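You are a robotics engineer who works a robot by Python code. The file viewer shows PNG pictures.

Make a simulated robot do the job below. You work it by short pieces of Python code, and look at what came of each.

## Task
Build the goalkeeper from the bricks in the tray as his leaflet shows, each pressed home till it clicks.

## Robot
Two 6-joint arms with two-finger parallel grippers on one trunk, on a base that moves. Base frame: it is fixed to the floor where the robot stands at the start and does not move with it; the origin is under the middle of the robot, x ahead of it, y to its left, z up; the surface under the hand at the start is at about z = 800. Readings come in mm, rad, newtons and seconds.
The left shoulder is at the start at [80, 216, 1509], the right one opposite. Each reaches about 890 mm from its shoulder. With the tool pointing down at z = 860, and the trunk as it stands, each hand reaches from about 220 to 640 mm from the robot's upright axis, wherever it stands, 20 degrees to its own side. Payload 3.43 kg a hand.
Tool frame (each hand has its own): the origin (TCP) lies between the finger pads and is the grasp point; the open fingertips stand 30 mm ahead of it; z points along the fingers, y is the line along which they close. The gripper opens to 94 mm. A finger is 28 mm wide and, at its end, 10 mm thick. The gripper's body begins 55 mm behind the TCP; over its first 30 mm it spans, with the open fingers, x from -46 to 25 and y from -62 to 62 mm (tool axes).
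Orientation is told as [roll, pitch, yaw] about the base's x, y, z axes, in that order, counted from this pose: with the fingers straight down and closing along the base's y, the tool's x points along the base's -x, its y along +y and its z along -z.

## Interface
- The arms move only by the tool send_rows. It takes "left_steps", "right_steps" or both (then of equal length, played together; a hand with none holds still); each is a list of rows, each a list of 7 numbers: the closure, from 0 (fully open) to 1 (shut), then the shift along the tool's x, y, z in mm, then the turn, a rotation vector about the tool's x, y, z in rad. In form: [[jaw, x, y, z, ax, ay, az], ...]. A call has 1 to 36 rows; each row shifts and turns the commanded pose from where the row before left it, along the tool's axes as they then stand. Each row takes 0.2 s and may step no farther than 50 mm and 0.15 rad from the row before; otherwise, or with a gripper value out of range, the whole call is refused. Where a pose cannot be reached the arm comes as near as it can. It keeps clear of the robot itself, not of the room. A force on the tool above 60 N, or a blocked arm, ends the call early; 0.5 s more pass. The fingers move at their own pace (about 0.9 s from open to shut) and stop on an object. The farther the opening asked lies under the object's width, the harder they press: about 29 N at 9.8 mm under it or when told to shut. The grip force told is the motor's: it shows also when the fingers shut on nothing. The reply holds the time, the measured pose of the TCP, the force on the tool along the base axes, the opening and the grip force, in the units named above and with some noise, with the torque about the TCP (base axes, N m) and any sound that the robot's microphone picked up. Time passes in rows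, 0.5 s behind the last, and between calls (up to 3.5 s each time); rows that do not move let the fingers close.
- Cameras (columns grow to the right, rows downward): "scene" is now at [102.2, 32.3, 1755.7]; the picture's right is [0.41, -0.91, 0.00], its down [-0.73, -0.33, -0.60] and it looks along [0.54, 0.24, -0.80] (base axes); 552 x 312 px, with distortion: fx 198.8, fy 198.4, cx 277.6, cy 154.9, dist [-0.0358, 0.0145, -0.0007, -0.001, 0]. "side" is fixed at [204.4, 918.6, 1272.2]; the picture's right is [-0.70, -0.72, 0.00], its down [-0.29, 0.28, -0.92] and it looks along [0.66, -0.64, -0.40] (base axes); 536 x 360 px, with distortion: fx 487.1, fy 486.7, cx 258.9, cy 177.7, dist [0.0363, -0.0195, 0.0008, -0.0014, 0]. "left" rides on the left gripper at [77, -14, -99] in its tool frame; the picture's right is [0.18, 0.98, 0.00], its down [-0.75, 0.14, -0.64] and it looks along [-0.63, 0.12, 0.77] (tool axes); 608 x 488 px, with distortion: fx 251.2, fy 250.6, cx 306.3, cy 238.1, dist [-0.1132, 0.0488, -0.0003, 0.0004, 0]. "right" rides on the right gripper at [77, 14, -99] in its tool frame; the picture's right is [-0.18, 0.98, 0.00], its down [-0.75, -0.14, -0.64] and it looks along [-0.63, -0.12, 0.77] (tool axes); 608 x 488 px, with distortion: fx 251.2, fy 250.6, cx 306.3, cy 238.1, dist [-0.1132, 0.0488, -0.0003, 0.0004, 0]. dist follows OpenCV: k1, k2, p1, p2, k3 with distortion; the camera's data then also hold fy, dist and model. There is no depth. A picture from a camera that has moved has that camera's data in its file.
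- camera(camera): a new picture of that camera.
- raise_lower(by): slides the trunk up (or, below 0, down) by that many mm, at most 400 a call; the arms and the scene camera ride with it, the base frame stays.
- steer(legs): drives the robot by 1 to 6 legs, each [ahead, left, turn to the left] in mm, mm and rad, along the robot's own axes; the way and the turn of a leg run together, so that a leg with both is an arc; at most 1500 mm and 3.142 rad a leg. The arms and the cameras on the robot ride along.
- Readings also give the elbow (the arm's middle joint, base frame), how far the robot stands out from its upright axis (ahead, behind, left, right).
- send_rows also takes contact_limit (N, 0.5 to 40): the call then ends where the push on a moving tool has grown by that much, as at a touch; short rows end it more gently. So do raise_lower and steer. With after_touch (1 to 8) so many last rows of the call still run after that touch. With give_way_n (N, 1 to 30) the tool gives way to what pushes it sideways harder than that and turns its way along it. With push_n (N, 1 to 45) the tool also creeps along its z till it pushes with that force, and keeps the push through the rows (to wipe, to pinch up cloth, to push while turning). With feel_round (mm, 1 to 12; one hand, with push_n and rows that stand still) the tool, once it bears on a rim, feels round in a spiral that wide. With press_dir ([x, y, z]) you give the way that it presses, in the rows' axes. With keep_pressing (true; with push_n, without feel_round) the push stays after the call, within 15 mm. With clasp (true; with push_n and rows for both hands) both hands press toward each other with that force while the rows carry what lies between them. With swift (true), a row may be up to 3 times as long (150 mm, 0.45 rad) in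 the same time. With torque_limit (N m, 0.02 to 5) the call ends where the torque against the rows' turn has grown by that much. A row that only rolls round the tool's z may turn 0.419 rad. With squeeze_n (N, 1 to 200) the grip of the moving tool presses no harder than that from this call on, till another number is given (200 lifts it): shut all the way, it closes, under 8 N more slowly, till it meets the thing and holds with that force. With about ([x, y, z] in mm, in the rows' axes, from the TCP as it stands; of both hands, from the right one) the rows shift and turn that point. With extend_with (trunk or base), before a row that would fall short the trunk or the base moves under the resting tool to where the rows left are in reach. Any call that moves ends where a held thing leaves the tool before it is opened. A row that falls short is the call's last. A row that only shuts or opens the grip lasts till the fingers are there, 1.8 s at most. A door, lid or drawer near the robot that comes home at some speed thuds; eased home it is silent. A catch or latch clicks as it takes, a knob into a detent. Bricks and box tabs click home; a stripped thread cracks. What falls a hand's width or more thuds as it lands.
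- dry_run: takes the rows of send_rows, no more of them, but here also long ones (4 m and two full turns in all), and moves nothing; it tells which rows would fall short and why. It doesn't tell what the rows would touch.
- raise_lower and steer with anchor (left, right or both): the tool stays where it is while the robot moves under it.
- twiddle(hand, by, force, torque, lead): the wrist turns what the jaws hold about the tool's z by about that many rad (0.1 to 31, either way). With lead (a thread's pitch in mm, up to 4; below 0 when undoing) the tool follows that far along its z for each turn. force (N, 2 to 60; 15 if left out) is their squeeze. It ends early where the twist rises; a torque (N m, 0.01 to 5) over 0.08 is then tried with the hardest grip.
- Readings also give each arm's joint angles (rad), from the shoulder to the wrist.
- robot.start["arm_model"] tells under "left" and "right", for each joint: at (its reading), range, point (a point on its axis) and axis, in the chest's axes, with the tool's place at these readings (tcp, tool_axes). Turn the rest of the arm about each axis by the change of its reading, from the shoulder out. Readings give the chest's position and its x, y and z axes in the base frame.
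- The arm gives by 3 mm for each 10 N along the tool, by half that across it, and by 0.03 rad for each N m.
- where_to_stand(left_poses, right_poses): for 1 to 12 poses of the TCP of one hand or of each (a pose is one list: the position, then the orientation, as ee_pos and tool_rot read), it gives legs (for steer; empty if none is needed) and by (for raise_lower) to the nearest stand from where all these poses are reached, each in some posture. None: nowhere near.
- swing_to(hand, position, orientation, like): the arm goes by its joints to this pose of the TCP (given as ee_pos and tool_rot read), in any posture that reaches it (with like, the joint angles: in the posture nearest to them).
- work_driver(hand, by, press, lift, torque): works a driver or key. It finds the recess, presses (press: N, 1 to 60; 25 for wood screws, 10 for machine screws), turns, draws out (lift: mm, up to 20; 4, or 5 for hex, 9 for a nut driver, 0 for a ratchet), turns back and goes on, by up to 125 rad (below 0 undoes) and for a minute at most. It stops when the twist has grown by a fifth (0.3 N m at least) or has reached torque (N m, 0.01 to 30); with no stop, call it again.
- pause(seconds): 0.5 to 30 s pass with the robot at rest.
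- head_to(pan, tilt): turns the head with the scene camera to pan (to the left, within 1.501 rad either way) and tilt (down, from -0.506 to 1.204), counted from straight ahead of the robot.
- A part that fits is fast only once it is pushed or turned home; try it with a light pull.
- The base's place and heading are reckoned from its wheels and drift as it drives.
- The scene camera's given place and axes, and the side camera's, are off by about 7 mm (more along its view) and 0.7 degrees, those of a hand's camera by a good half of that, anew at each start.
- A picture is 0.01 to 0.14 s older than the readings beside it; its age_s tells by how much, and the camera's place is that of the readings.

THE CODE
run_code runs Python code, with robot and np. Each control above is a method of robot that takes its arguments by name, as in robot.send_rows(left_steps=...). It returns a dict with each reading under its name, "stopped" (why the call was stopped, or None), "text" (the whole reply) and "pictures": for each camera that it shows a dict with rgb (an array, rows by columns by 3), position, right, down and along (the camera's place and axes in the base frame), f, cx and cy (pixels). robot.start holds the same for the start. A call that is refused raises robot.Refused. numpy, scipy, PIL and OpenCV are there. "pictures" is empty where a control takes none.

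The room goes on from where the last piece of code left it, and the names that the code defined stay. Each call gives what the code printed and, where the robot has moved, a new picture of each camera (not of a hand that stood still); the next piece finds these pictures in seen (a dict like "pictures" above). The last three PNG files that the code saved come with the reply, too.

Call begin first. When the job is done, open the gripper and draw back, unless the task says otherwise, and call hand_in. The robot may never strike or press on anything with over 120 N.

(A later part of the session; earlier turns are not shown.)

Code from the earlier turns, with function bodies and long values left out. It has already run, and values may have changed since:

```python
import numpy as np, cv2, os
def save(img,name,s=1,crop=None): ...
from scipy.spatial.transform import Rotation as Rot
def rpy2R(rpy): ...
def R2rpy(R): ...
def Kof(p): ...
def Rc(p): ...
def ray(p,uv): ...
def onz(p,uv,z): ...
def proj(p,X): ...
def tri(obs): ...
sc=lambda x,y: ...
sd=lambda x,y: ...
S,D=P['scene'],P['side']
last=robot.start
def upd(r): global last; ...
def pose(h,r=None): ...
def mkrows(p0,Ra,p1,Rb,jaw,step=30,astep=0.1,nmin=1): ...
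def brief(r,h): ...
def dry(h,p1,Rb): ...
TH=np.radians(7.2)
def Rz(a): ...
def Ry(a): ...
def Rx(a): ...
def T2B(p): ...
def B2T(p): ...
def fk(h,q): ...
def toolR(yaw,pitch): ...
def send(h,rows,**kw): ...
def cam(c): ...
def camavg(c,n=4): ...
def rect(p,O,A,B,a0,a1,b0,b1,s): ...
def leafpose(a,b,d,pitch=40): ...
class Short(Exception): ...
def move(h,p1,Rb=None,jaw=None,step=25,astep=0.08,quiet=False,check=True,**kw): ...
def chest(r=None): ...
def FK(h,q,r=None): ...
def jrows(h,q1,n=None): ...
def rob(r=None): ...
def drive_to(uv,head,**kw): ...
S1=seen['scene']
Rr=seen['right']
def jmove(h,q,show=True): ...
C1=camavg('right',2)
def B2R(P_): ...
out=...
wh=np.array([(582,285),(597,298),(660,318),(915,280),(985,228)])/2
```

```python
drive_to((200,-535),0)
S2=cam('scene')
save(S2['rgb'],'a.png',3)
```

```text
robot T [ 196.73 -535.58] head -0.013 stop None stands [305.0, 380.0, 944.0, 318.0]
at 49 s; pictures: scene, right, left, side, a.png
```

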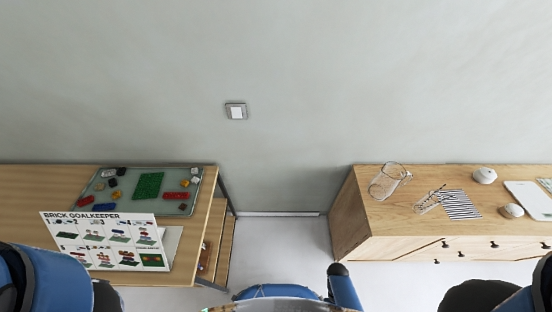

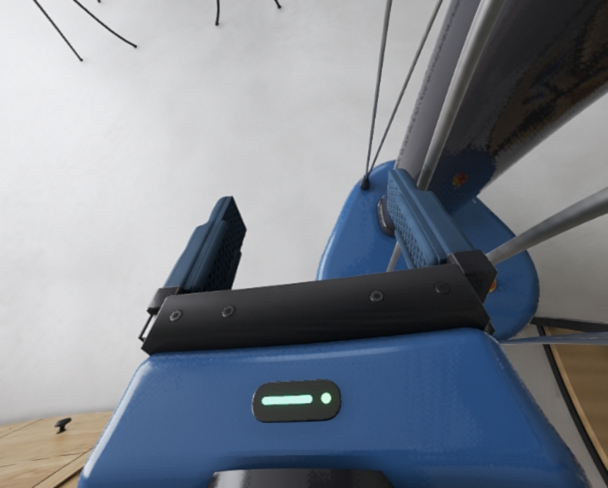

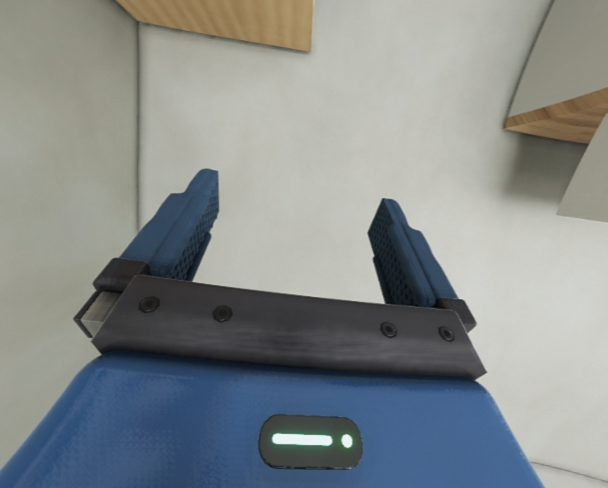

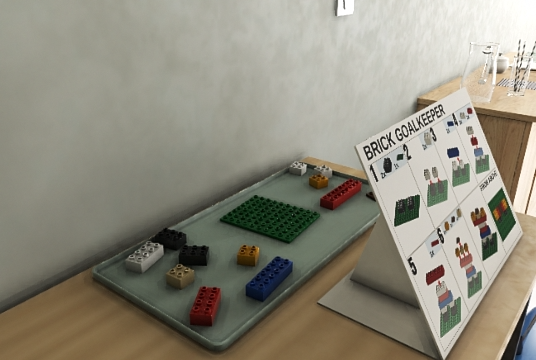

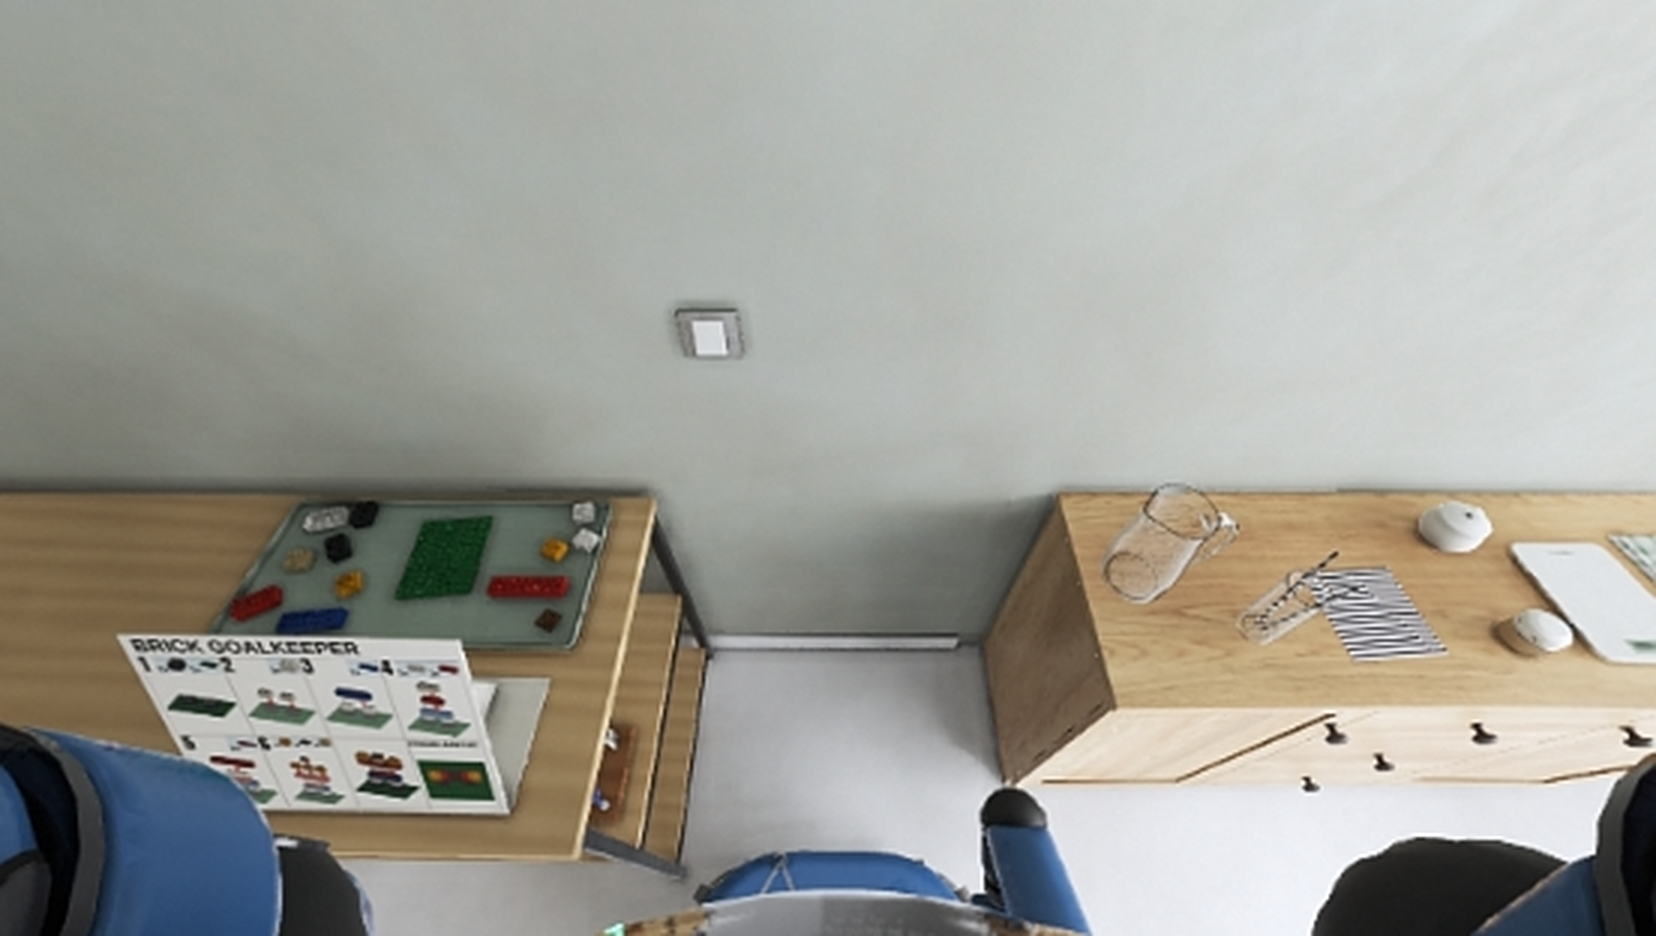

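```python
e=B2R(onz(S2,np.array([(655,498),(580,858),(1058,494),(1116,708)])/3-.33,800));print(e)
f=B2R(onz(S2,np.array([(684,876),(710,658),(958,650),(1004,782)])/3-.33,0));print(f)
if e[1,1]>320 and f[0,1]>320:
    drive_to((480,-535),0)
    S3=cam('scene')
    save(S3['rgb'],'a.png',3)
```

```text
[[ 790.64  352.4   800.  ]
 [ 190.24  345.59  800.  ]
 [ 800.49 -443.65  800.  ]
 [ 388.26 -441.    800.  ]]
[[ 215.77  367.7     0.  ]
 [ 765.39  372.24    0.  ]
 [ 790.03 -375.93    0.  ]
 [ 425.34 -454.23    0.  ]]
robot T [ 491.85 -535.57] head -0.002 stop None stands [305.0, 383.0, 944.0, 312.0]
at 53 s; pictures: scene, right, left, side, a.png
```

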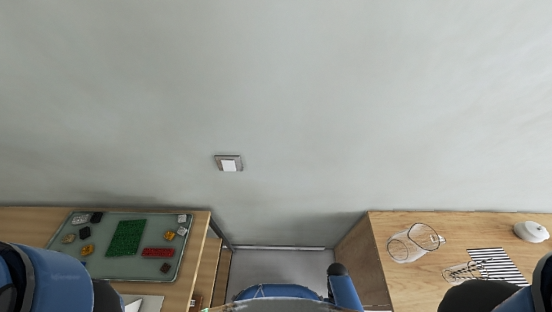

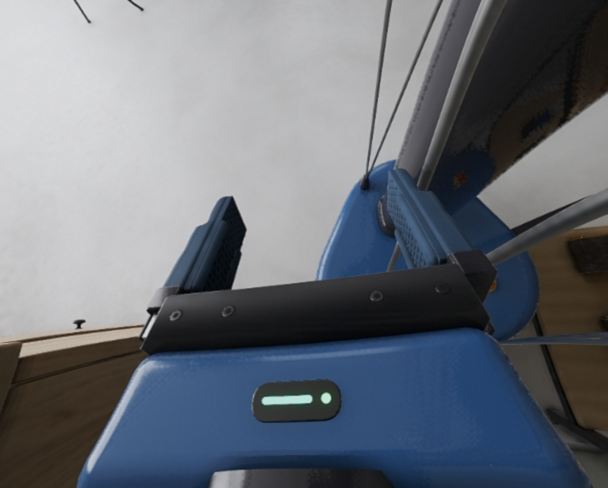

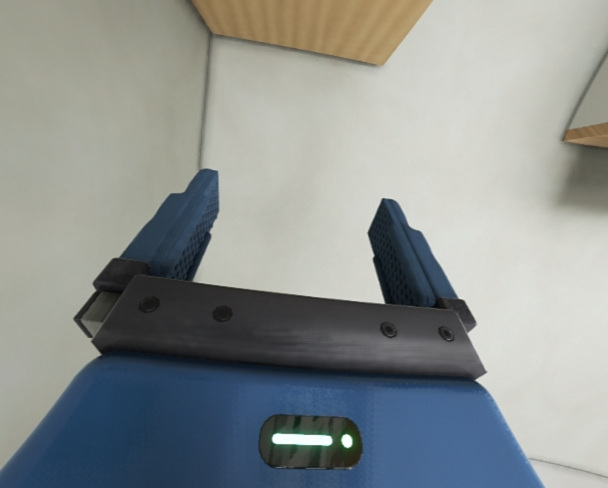

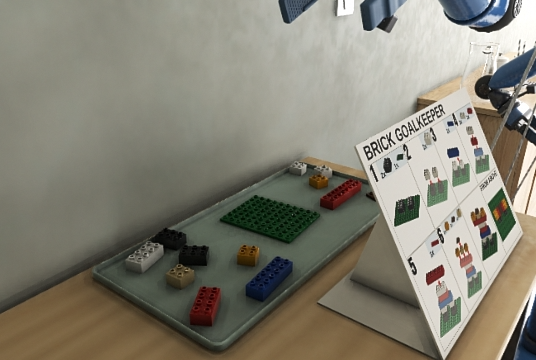

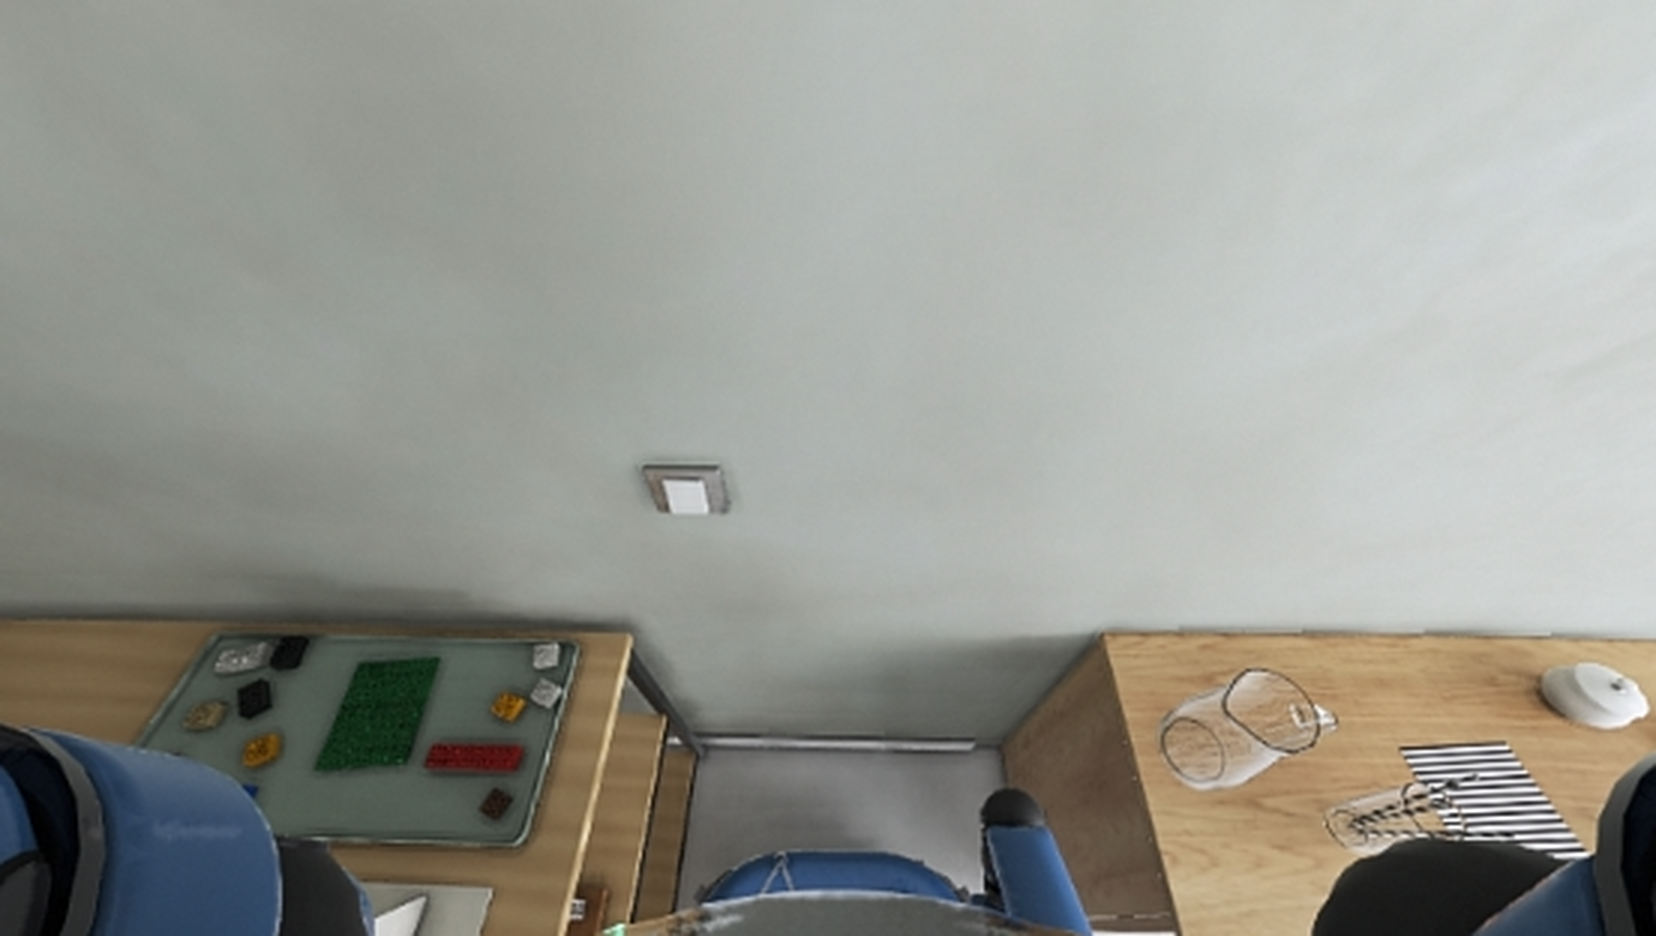

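```python
e=B2R(onz(S3,np.array([(632,634),(566,930),(1100,633),(1175,930)])/3-.33,800));print(e)
f=B2R(onz(S3,np.array([(700,755),(975,750),(1003,750)])/3-.33,0));print(f)
drive_to((625,-530),0)
print(B2T(pose('left')[0]))
def TR(yaw_deg,pitch_deg=0): return toolR(TH+np.radians(yaw_deg),np.radians(pitch_deg))
for p,yw,pt in [([790,260,1100],85,35),([820,190,1000],85,0),([820,190,950],85,0),([843,190,845],0,0),([843,190,900],0,0)]:
    print(p,dry('left',T2B(p),TR(yw,pt)))
```

```text
[[ 505.72  341.15  800.  ]
 [ 106.43  344.42  800.  ]
 [ 506.63 -448.29  800.  ]
 [ 105.16 -437.56  800.  ]]
[[ 489.69  367.06    0.  ]
 [ 502.1  -386.73    0.  ]
 [ 501.54 -463.99    0.  ]]
robot T [ 623.8  -526.74] head 0.003 stop None stands [304.0, 387.0, 944.0, 319.0]
[ 748.73  380.76 1238.2 ]
[790, 260, 1100] every row is in reach
[820, 190, 1000] every row is in reach
[820, 190, 950] every row is in reach
[843, 190, 845] left hand would fall short: row 13 (row 13: the arm is stretched; short by 12.0 mm and 0.052 rad; the last pose is in reach with the trunk moved by -100.0 mm; with extend_with the robot looks for a place from which the rows are in reach)
[843, 190, 900] every row is in reach
at 54 s; pictures: scene, right, left, side
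```

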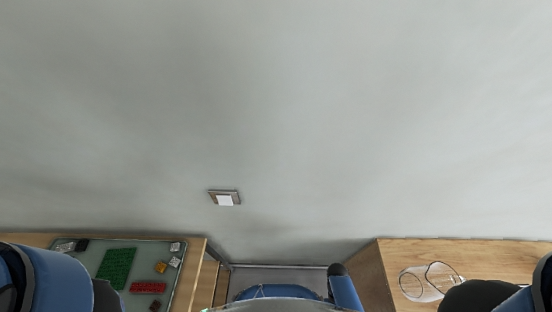

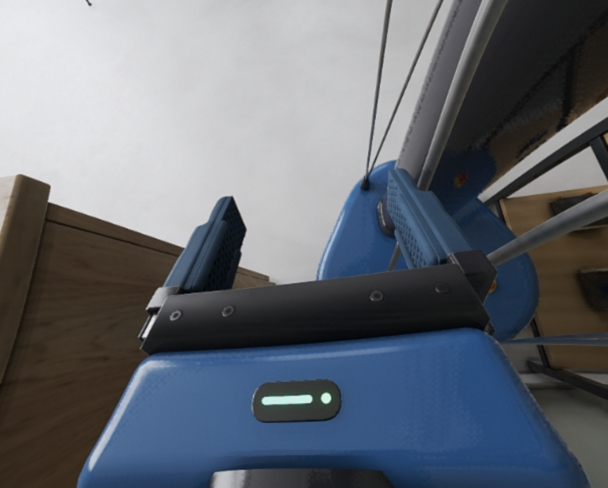

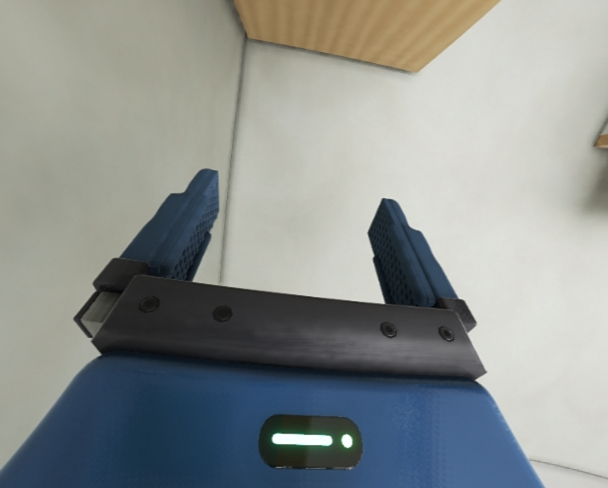

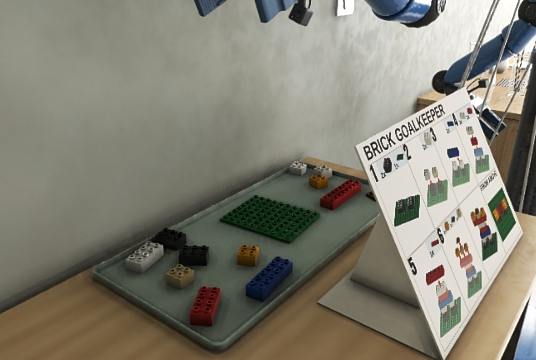

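```python
H='left'
def mv(uvz,yaw,pitch=0,**kw): return move(H,T2B(uvz),TR(yaw,pitch),**kw)
def where():
    p,R=pose(H);e=R2rpy(Rz(-TH)@R)
    print('TCP T',B2T(p),'rpy T deg',np.degrees(e),'elbow T',B2T(last['left_elbow']),'q',last['left_joint angles'],'chest z',last['chest position'][2])
mv([820,200,1020],85,5)
where()
V1=camavg('left')
EU,EV,EZ=T2B([1,0,0]),T2B([0,1,0]),np.array([0,0,1.])
def top(p,u0,u1,v0,v1,z,s):
    # picture: up = +u, left = +v
    return rect(p,np.array([0,0,z*1.]),-EV,EU,-v1,-v0,u0,u1,s)
save(V1['rgb'][::-1,::-1].copy(),'a.png',2.5)
```

```text
left t 58.2 pos [790.0, 301.9, 1020.6] rot [0.003, -0.089, 1.607] F [0.0, -0.6, 0.4] T [0.0, -0.01, 0.03] w 93.9 gf 0.1 elb [758.0, -32.4, 1196.0] stop None
TCP T [ 821.61  200.51 1020.6 ] rpy T deg [ 0.17 -5.1  84.87] elbow T [ 747.96 -127.15 1196.  ] q [1.337, 0.443, 0.0, 1.333, -0.016, -1.691, 0.14] chest z 1507.9
at 58 s; pictures: scene, left, side, a.png
```

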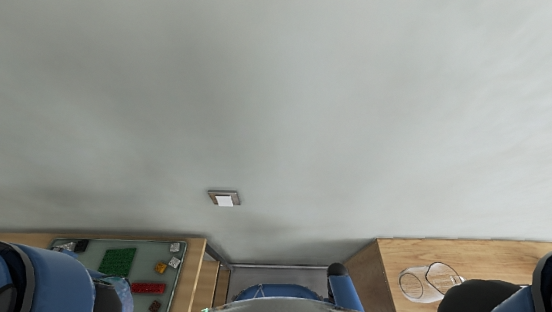

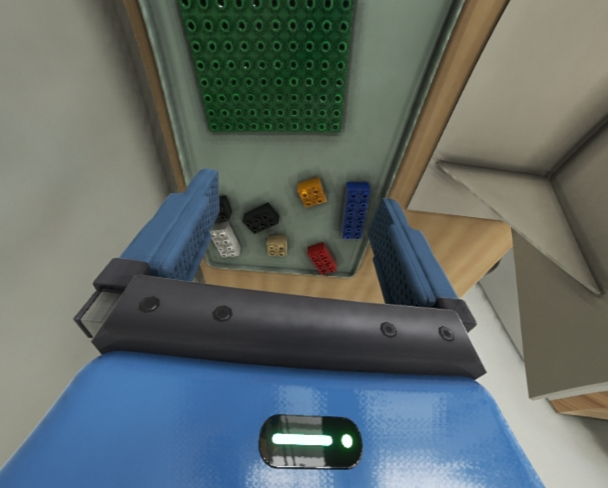

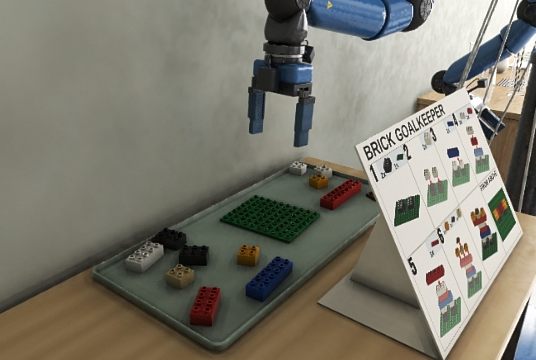

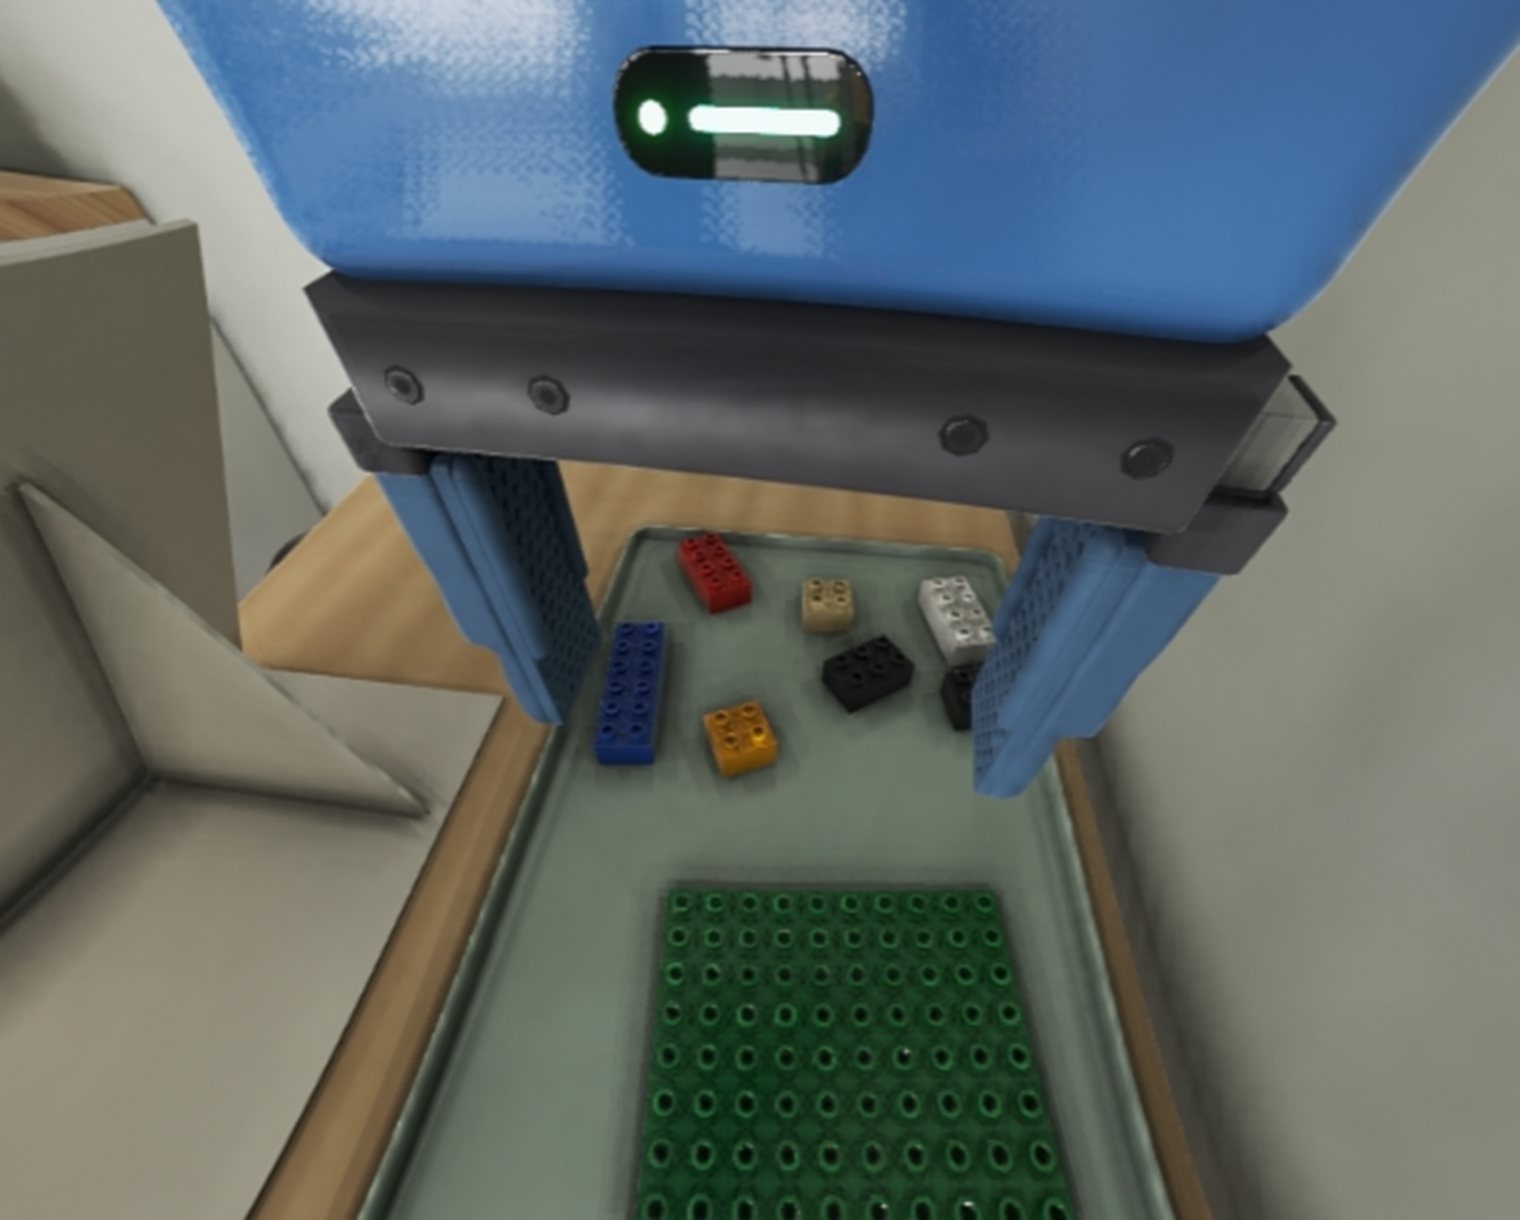

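```python
def snap(n=4):
    p=camavg('left',n)
    r=upd(robot.pause(seconds=0.5))
    p['tcp'],p['R']=pose(H);p['q']=last['left_joint angles']
    return p
upd(robot.raise_lower(by=-100));where()
CAL=[]
for uvz,yw,pt in [([830,200,920],85,5),([840,190,885],90,0),([850,190,900],45,0),([860,190,900],0,0)]:
    mv(uvz,yw,pt,quiet=True);upd(robot.pause(seconds=0.5));CAL.append(snap());where()
    p=CAL[-1];print('cam in tool',p['R'].T@(p['position']-p['tcp']))
save(top(CAL[0],740,950,100,280,812,6),'a.png')
save(top(CAL[3],740,950,100,280,812,6),'b.png')
```

```text
TCP T [821.67 201.   920.2 ] rpy T deg [ 0.17 -5.1  84.87] elbow T [ 749.31 -126.81 1097.7 ] q [1.337, 0.443, 0.0, 1.33, -0.016, -1.689, 0.14] chest z 1408.9
TCP T [829.94 200.26 920.  ] rpy T deg [ 0.17 -5.1  84.87] elbow T [ 751.74 -128.33 1098.8 ] q [1.321, 0.447, 0.0, 1.326, -0.017, -1.688, 0.157] chest z 1408.1
cam in tool [  76.67  -15.62 -100.96]
TCP T [840.19 188.79 886.3 ] rpy T deg [-0.06  0.23 90.09] elbow T [ 755.04 -121.39 1103.3 ] q [1.306, 0.476, 0.0, 1.169, 0.0, -1.651, 0.264] chest z 1408.1
cam in tool [ 76.98 -14.8  -98.58]
TCP T [850.18 188.93 898.9 ] rpy T deg [-0.11  0.17 45.11] elbow T [ 760.5  -118.05 1107.1 ] q [1.285, 0.487, 0.0, 1.197, 0.002, -1.688, -0.501] chest z 1408.1
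cam in tool [  75.36  -15.1  -101.44]
TCP T [861.04 191.9  899.4 ] rpy T deg [ 0.23 -0.06  0.08] elbow T [ 768.45 -116.53 1110.2 ] q [1.267, 0.497, 0.0, 1.183, -0.002, -1.677, -1.267] chest z 1408.1
cam in tool [  78.42  -16.09 -100.54]
at 70 s; pictures: scene, right, left, side, a.png, b.png
```

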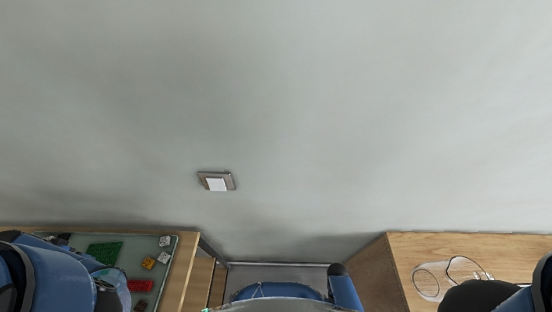

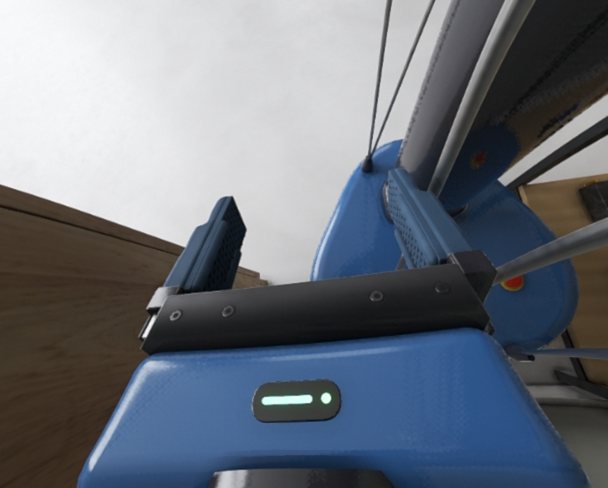

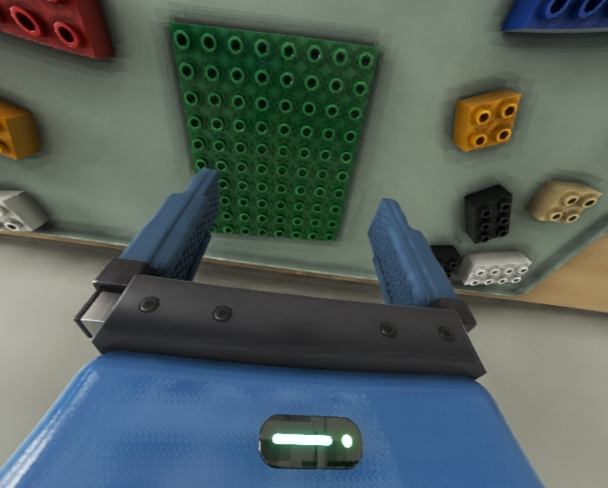

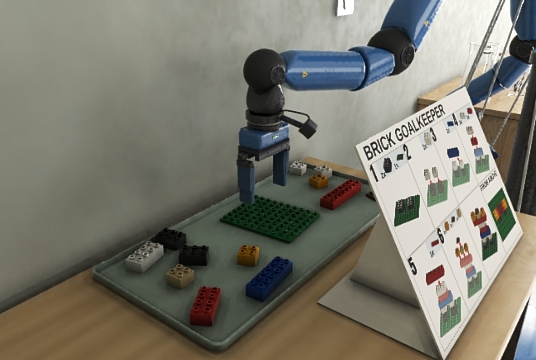

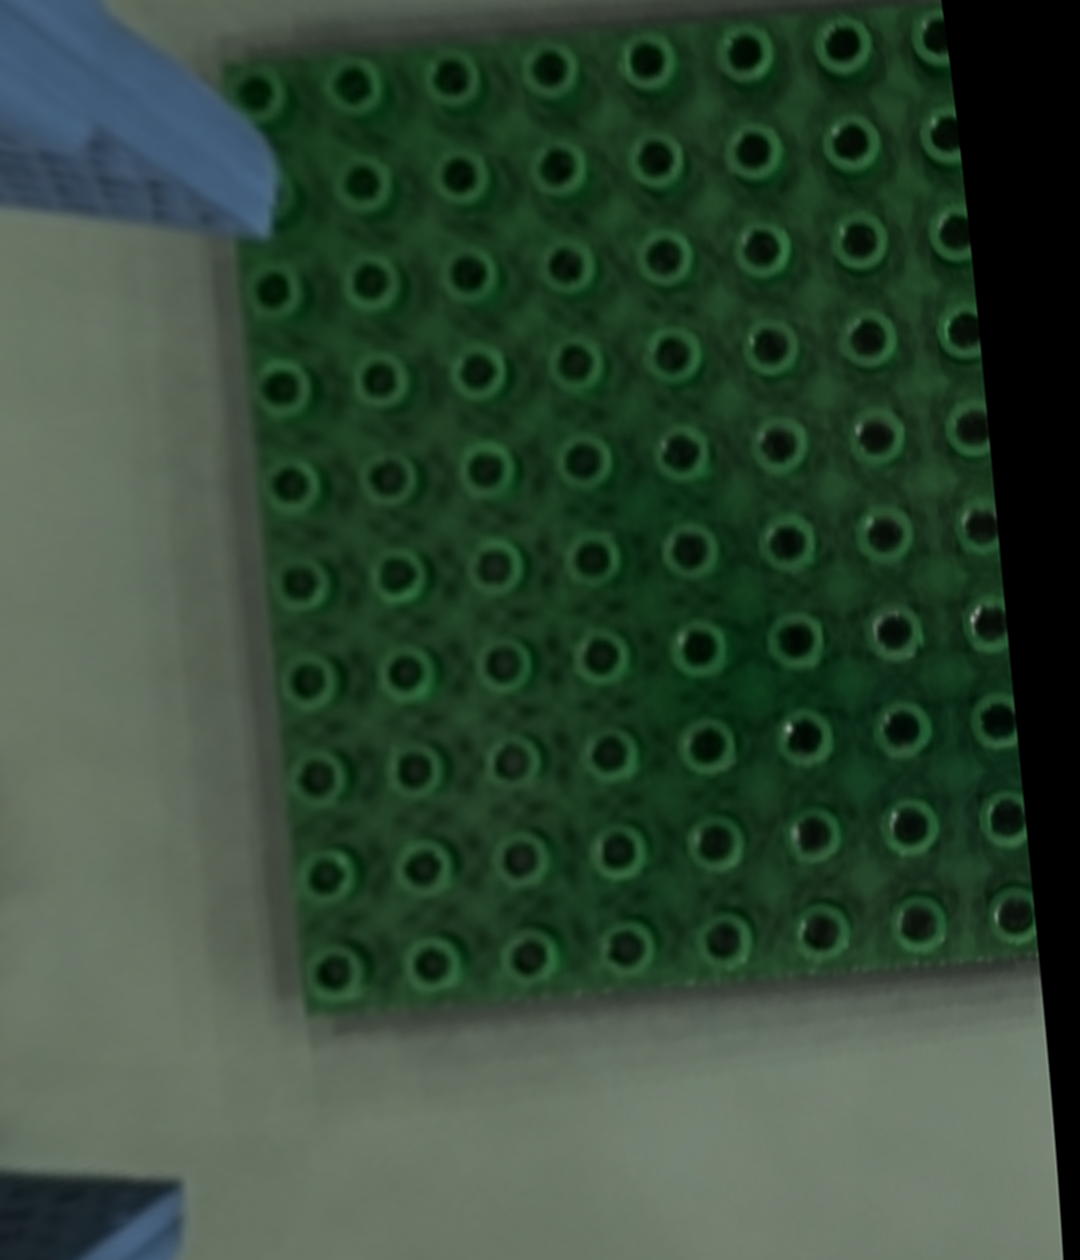

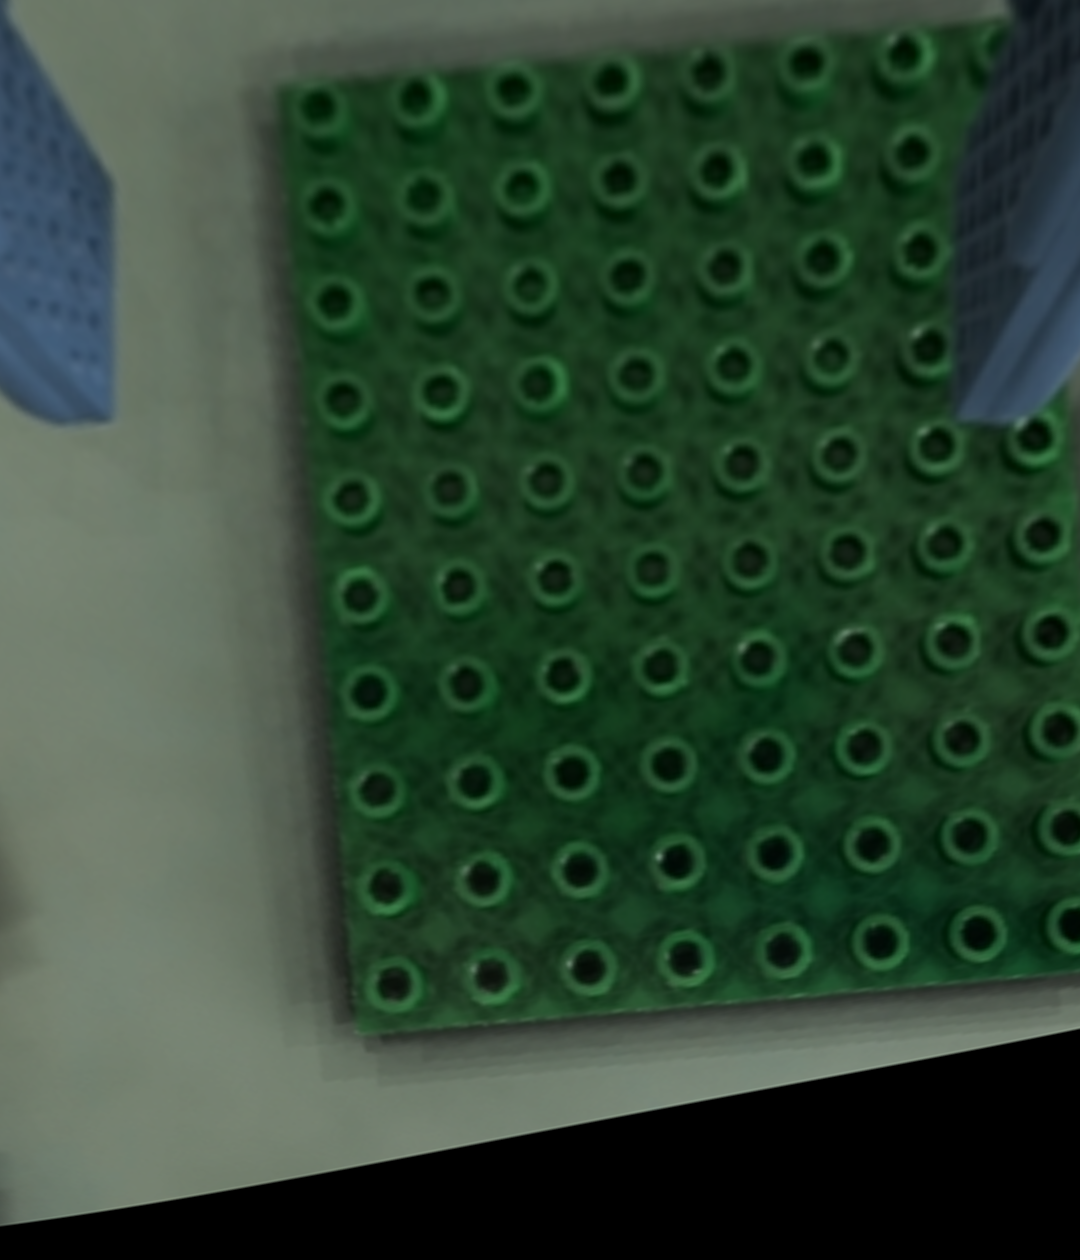

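```python
for i in range(5):
    c=robot.camera(camera='left');r=upd(robot.pause(seconds=0.5));p=c['pictures']['left']
    print(p['position'],np.round(p['along'],4).tolist(),r['left_ee_pos'],r['left_tool_rot'],FK('left',r['left_joint angles'])[0])
print([k for k in c.keys()])
from scipy import ndimage as ndi
from scipy.optimize import least_squares
def ringT(s,ri=2.9,ro=4.7,R=5.2):
    n=int(R*s);y,x=np.mgrid[-n:n+1,-n:n+1]/s;r=np.hypot(x,y)
    sg=lambda t:1/(1+np.exp(-t/0.3))
    T=sg(r-ri)*(1-0.4*sg(r-ro));M=(r<=R).astype(np.float32)
    return T.astype(np.float32),M
def findrings(p,O,A,B,a0,a1,b0,b1,s=4,thr=0.6):
    im=rect(p,O,A,B,a0,a1,b0,b1,s).astype(np.float32).max(2)
    T,M=ringT(s);T=(T-(T*M).sum()/M.sum())*M
    num=cv2.filter2D(im,-1,T);m1=cv2.filter2D(im,-1,M);m2=cv2.filter2D(im*im,-1,M)
    ncc=num/np.sqrt(np.maximum(m2-m1*m1/M.sum(),0)+M.sum()*1.0)/np.sqrt((T*T).sum())
    mx=(ncc==ndi.maximum_filter(ncc,size=int(8*s)))&(ncc>thr)
    out=[]
    for y,x in zip(*np.nonzero(mx)):
        if min(y,x)<2 or y>=ncc.shape[0]-2 or x>=ncc.shape[1]-2: continue
        dx=0.5*(ncc[y,x-1]-ncc[y,x+1])/(ncc[y,x-1]-2*ncc[y,x]+ncc[y,x+1]);dy=0.5*(ncc[y-1,x]-ncc[y+1,x])/(ncc[y-1,x]-2*ncc[y,x]+ncc[y+1,x])
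        X=O+(a0+(x+dx)/s)*A+(b1-(y+dy)/s)*B
        uv=proj(p,X)[0]
        if 8<uv[0]<600 and 8<uv[1]<480: out.append([*X,*uv,ncc[y,x]])
    return np.array(out).reshape(-1,6)
def rings_top(p,u0,u1,v0,v1,z,**kw): return findrings(p,np.array([0,0,z*1.]),-EV,EU,-v1,-v0,u0,u1,**kw)
GI=np.array([(i,j) for i in range(10) for j in range(8)])
def gridpts(c,ang,z,pitch=16.):
    g=np.c_[(GI[:,0]-4.5)*pitch,(GI[:,1]-3.5)*pitch,np.zeros(80)]
    return T2B([c[0],c[1],z])+g@Rz(TH+ang).T
for p in CAL:
    d=rings_top(p,740,980,80,290,812);print(len(d),d[:,5].mean())
    p['rings']=d
    t=B2T(d[:,:3]);print(t[:,0].min(),t[:,0].max(),t[:,1].min(),t[:,1].max())
```

```text
[754.4 271.9 999.8] [0.6111, 0.2003, -0.7658] [830.2, 298.3, 899.4] [0.004, -0.001, 0.127] [828.69 298.88 900.3 ]
[754.4 271.9 999.8] [0.6111, 0.2003, -0.7658] [830.2, 298.3, 899.4] [0.004, -0.001, 0.127] [828.69 298.88 900.3 ]
[754.4 271.9 999.8] [0.6111, 0.2003, -0.7658] [830.2, 298.3, 899.4] [0.004, -0.001, 0.127] [828.69 298.88 900.3 ]
[754.4 271.9 999.8] [0.6111, 0.2003, -0.7658] [830.2, 298.3, 899.4] [0.004, -0.001, 0.127] [828.69 298.88 900.3 ]
[754.4 271.9 999.8] [0.6111, 0.2003, -0.7658] [830.2, 298.3, 899.4] [0.004, -0.001, 0.127] [828.69 298.88 900.3 ]
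['stopped', 'text', 'taken', 'pictures']
71 0.9317524349185783
744.8186313137412 942.6473414227365 126.94702465459704 250.84387836605302
76 0.9249075847236734
786.590593382716 942.6555236652492 110.08863601833583 233.9776731431484
84 0.9032367283389682
788.8606789857149 976.6656893566249 85.44408806785941 234.77110515162346
80 0.9100702635943889
785.9845841908825 941.1846807897091 100.6539243236184 262.7755488138646
at 72 s; pictures: scene, side
```

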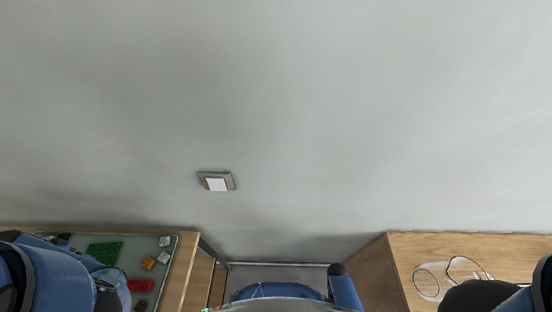

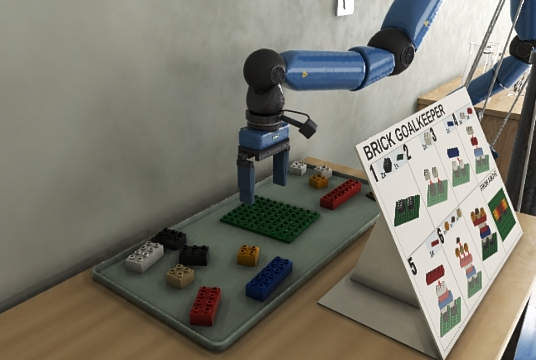

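```python
def assign(p,c,ang,z=812):
    d=p['rings'];G=gridpts(c,ang,z)
    # best shift
    best=None
    for du in np.arange(-7,7.1,1):
        for dv in np.arange(-7,7.1,1):
            D=np.linalg.norm(d[:,None,:2]-(G+T2B([du,dv,0]))[None,:,:2],axis=2)
            sc_=np.minimum(D.min(1),4).sum()
            if best is None or sc_<best[0]: best=(sc_,D,du,dv)
    D=best[1];ok=(D.min(1)<3.5)&(d[:,5]>0.8)
    return D.argmin(1)[ok],d[ok,3:5],best[2:]
cs=[(865.5,173),(865,172),(865,170),(863,164)]
for p,c in zip(CAL,cs):
    p['idx'],p['uv'],sh=assign(p,c,np.radians(4.9));print(len(p['idx']),sh)
def withpose(p,pos,R):
    q=dict(p);q['position']=pos;q['right'],q['down'],q['along']=R.T;return q
def pnp(p,G,uv):
    def f(x): return (proj(withpose(p,p['position']+x[:3],Rot.from_rotvec(x[3:]).as_matrix()@Rc(p)),G)-uv).ravel()
    s=least_squares(f,np.zeros(6),loss='soft_l1',f_scale=0.3,x_scale=[1,1,1,.01,.01,.01])
    return p['position']+s.x[:3],Rot.from_rotvec(s.x[3:]).as_matrix()@Rc(p),np.sqrt(np.mean(s.fun**2))
G0=gridpts((865,168),np.radians(4.9),815)
for p in CAL:
    pos,R,e=pnp(p,G0[p['idx']],p['uv'])
    print('rms',round(e,3),'dpos cam',Rc(p).T@(pos-p['position']),'drot',np.degrees(Rot.from_matrix(Rc(p).T@R).as_rotvec()))
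```

```text
69 (np.float64(0.0), np.float64(1.0))
75 (np.float64(-1.0), np.float64(1.0))
75 (np.float64(2.0), np.float64(-1.0))
76 (np.float64(1.0), np.float64(0.0))
rms 0.098 dpos cam [-0.94 -3.67 -2.27] drot [0.13 0.33 0.27]
rms 0.095 dpos cam [-0.68 -2.96 -2.3 ] drot [0.14 0.19 0.23]
rms 0.09 dpos cam [-0.71 -1.18  0.35] drot [-0.01  0.32  0.18]
rms 0.096 dpos cam [2.2  2.71 2.69] drot [0.19 0.29 0.25]
at 72 s; pictures: none, as the robot has not moved
```

```python
views=[([850,150,870],0,0),([850,150,950],0,0),([860,130,900],-40,0),([860,120,900],-80,0),([860,160,890],0,-0),([850,190,880],80,25),([830,190,890],125,0),([850,220,880],90,15),([850,150,900],40,-12),([830,150,890],0,15)]
for uvz,yw,pt in views:
    try:
        mv(uvz,yw,pt,quiet=True)
    except Short as e:
        print(uvz,e);continue
    upd(robot.pause(seconds=0.5));p=snap(3);CAL.append(p)
    p['rings']=rings_top(p,770,960,80,260,814)
    p['idx'],p['uv'],sh=assign(p,(865,168),np.radians(4.9),814);print(uvz,yw,pt,len(p['idx']),sh)
```

```text
[850, 150, 870] 0 0 73 (np.float64(-1.0), np.float64(-3.0))
[850, 150, 950] 0 0 80 (np.float64(-1.0), np.float64(-4.0))
[860, 130, 900] -40 0 75 (np.float64(-6.0), np.float64(-4.0))
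[860, 120, 900] -80 0 64 (np.float64(6.0), np.float64(-2.0))
[860, 160, 890] 0 0 77 (np.float64(-3.0), np.float64(-3.0))
[850, 190, 880] 80 25 69 (np.float64(0.0), np.float64(6.0))
[830, 190, 890] 125 0 73 (np.float64(-4.0), np.float64(7.0))
[850, 220, 880] 90 15 56 (np.float64(-2.0), np.float64(5.0))
[850, 150, 900] 40 -12 73 (np.float64(-2.0), np.float64(0.0))
[830, 150, 890] 0 15 75 (np.float64(-3.0), np.float64(-2.0))
at 107 s; pictures: scene, left, side
```

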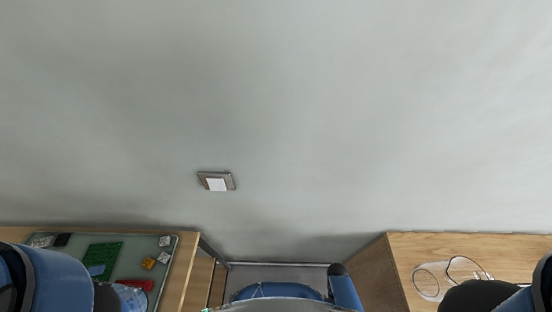

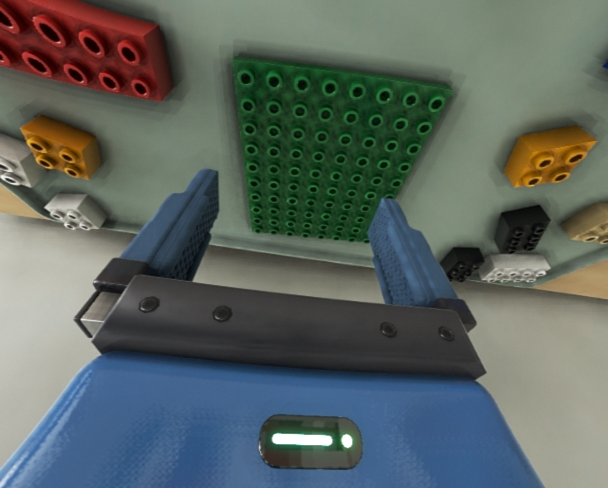

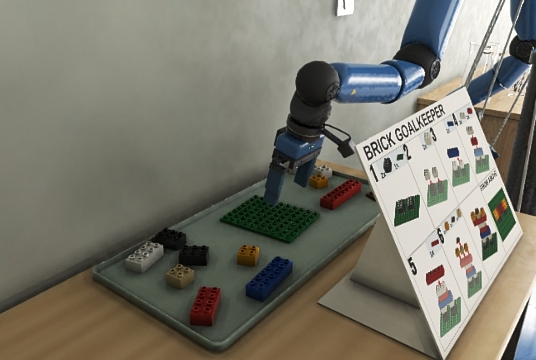

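```python
for p in CAL:
    p['pp'],p['pR'],e=pnp(p,G0[p['idx']],p['uv'])
C0=G0.mean(0)
def he(mode,fixscale=False):
    def f(x):
        res=[]
        Rw=Rot.from_rotvec(x[6:9]).as_matrix();sc_=1 if fixscale else 1+x[12]
        for p in CAL:
            pw=C0+x[9:12]+Rw@(p['pp']-C0)*sc_;Rcw=Rw@p['pR']
            if mode=='cam': pb,Rb=p['position'],Rc(p);t0=np.zeros(3);Rm=np.eye(3)
            else: pb,Rb=p['tcp'],p['R'];t0=np.array([77,-14,-99.]);Rm=RM0
            pe=pb+Rb@(t0+x[:3]);Re=Rb@Rm@Rot.from_rotvec(x[3:6]).as_matrix()
            res+=list(pw-pe)+list(Rot.from_matrix(Rcw@Re.T).as_rotvec()*200)
        return np.array(res)
    s=least_squares(f,np.zeros(13));return s.x,s.fun.reshape(-1,6)
RM0=Rot.from_matrix([p['R'].T@Rc(p) for p in CAL]).mean().as_matrix();print(RM0.T)
print('mean cam in tool',np.mean([p['R'].T@(p['position']-p['tcp']) for p in CAL],0),np.std([p['R'].T@(p['position']-p['tcp']) for p in CAL],0))
for mode in ('cam','tcp'):
    x,res=he(mode);print(mode,'t',x[:3],'r',np.degrees(x[3:6]),'plate rot',np.degrees(x[6:9]),'plate',B2T(C0+x[9:12]),'pitch',16*(1+x[12]));print(res.std(0));print(res)
```

```text
[[ 0.18  0.98 -0.  ]
 [-0.75  0.14 -0.64]
 [-0.63  0.12  0.77]]
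mean cam in tool [ 77.09 -14.85 -99.91] [1.13 0.61 1.01]
cam t [ 0.68  0.73 -4.91] r [ 0.05  0.74 -0.23] plate rot [0.02 0.02 0.67] plate [862.27 168.94 815.58] pitch 16.353053391885783
[3.18 1.6  0.69 0.32 0.38 0.16]
[[ -0.51  -1.9   -0.03  -0.22   0.22   0.08]
 [ -0.43  -1.51  -0.06  -0.1   -0.48  -0.12]
 [ -1.17  -0.16  -0.61   0.16  -0.22   0.3 ]
 [  1.11   3.01   0.14  -0.21   0.51   0.06]
 [  0.41   1.47  -1.03   0.04  -0.39  -0.06]
 [  0.85   1.55   0.14  -0.1    0.56  -0.07]
 [  3.1    1.3    0.95  -0.17  -0.12   0.1 ]
 [-10.73  -2.     1.07  -0.13   0.06   0.18]
 [  1.52   1.93   0.65  -0.53  -0.16  -0.25]
 [  0.03  -0.42  -1.29   0.12   0.6    0.41]
 [  1.13  -2.56  -0.19  -0.12  -0.24   0.01]
 [  0.89  -0.39  -0.48   0.14   0.38   0.03]
 [  1.13  -0.44   0.92  -0.28  -0.59   0.12]
 [  2.67   0.11  -0.18   0.92  -0.09  -0.03]]
tcp t [ 2.57 -0.57 -3.51] r [ 0.    0.63 -0.13] plate rot [ 0.06 -0.05  0.51] plate [862.29 168.53 815.41] pitch 16.227406469538614
[3.1  1.58 0.85 0.31 0.38 0.15]
[[  0.17  -1.89   0.88  -0.64   0.02   0.17]
 [ -0.66  -1.63  -1.31  -0.03   0.01  -0.09]
 [  0.14   0.87   0.83   0.    -0.36  -0.18]
 [  0.24   1.17   0.68  -0.23   0.29   0.25]
 [  1.52   1.42  -0.78  -0.23  -0.06   0.29]
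 [  3.11   1.52   1.72   0.11   0.68  -0.06]
 [  2.43   2.03  -0.13  -0.19  -0.06   0.2 ]
 [-10.52  -1.8    0.53  -0.13   0.04   0.02]
 [  0.87   2.29  -0.84   0.2   -0.49  -0.11]
 [  0.17   0.35  -0.82   0.29   0.67   0.12]
 [  1.51  -2.8    0.13   0.    -0.56   0.15]
 [ -0.28  -1.2   -0.03   0.21   0.21  -0.21]
 [ -0.1   -0.4    0.18  -0.22  -0.55   0.03]
 [  1.41   0.07  -1.05   0.72  -0.2    0.06]]
at 107 s; pictures: none, as the robot has not moved
```

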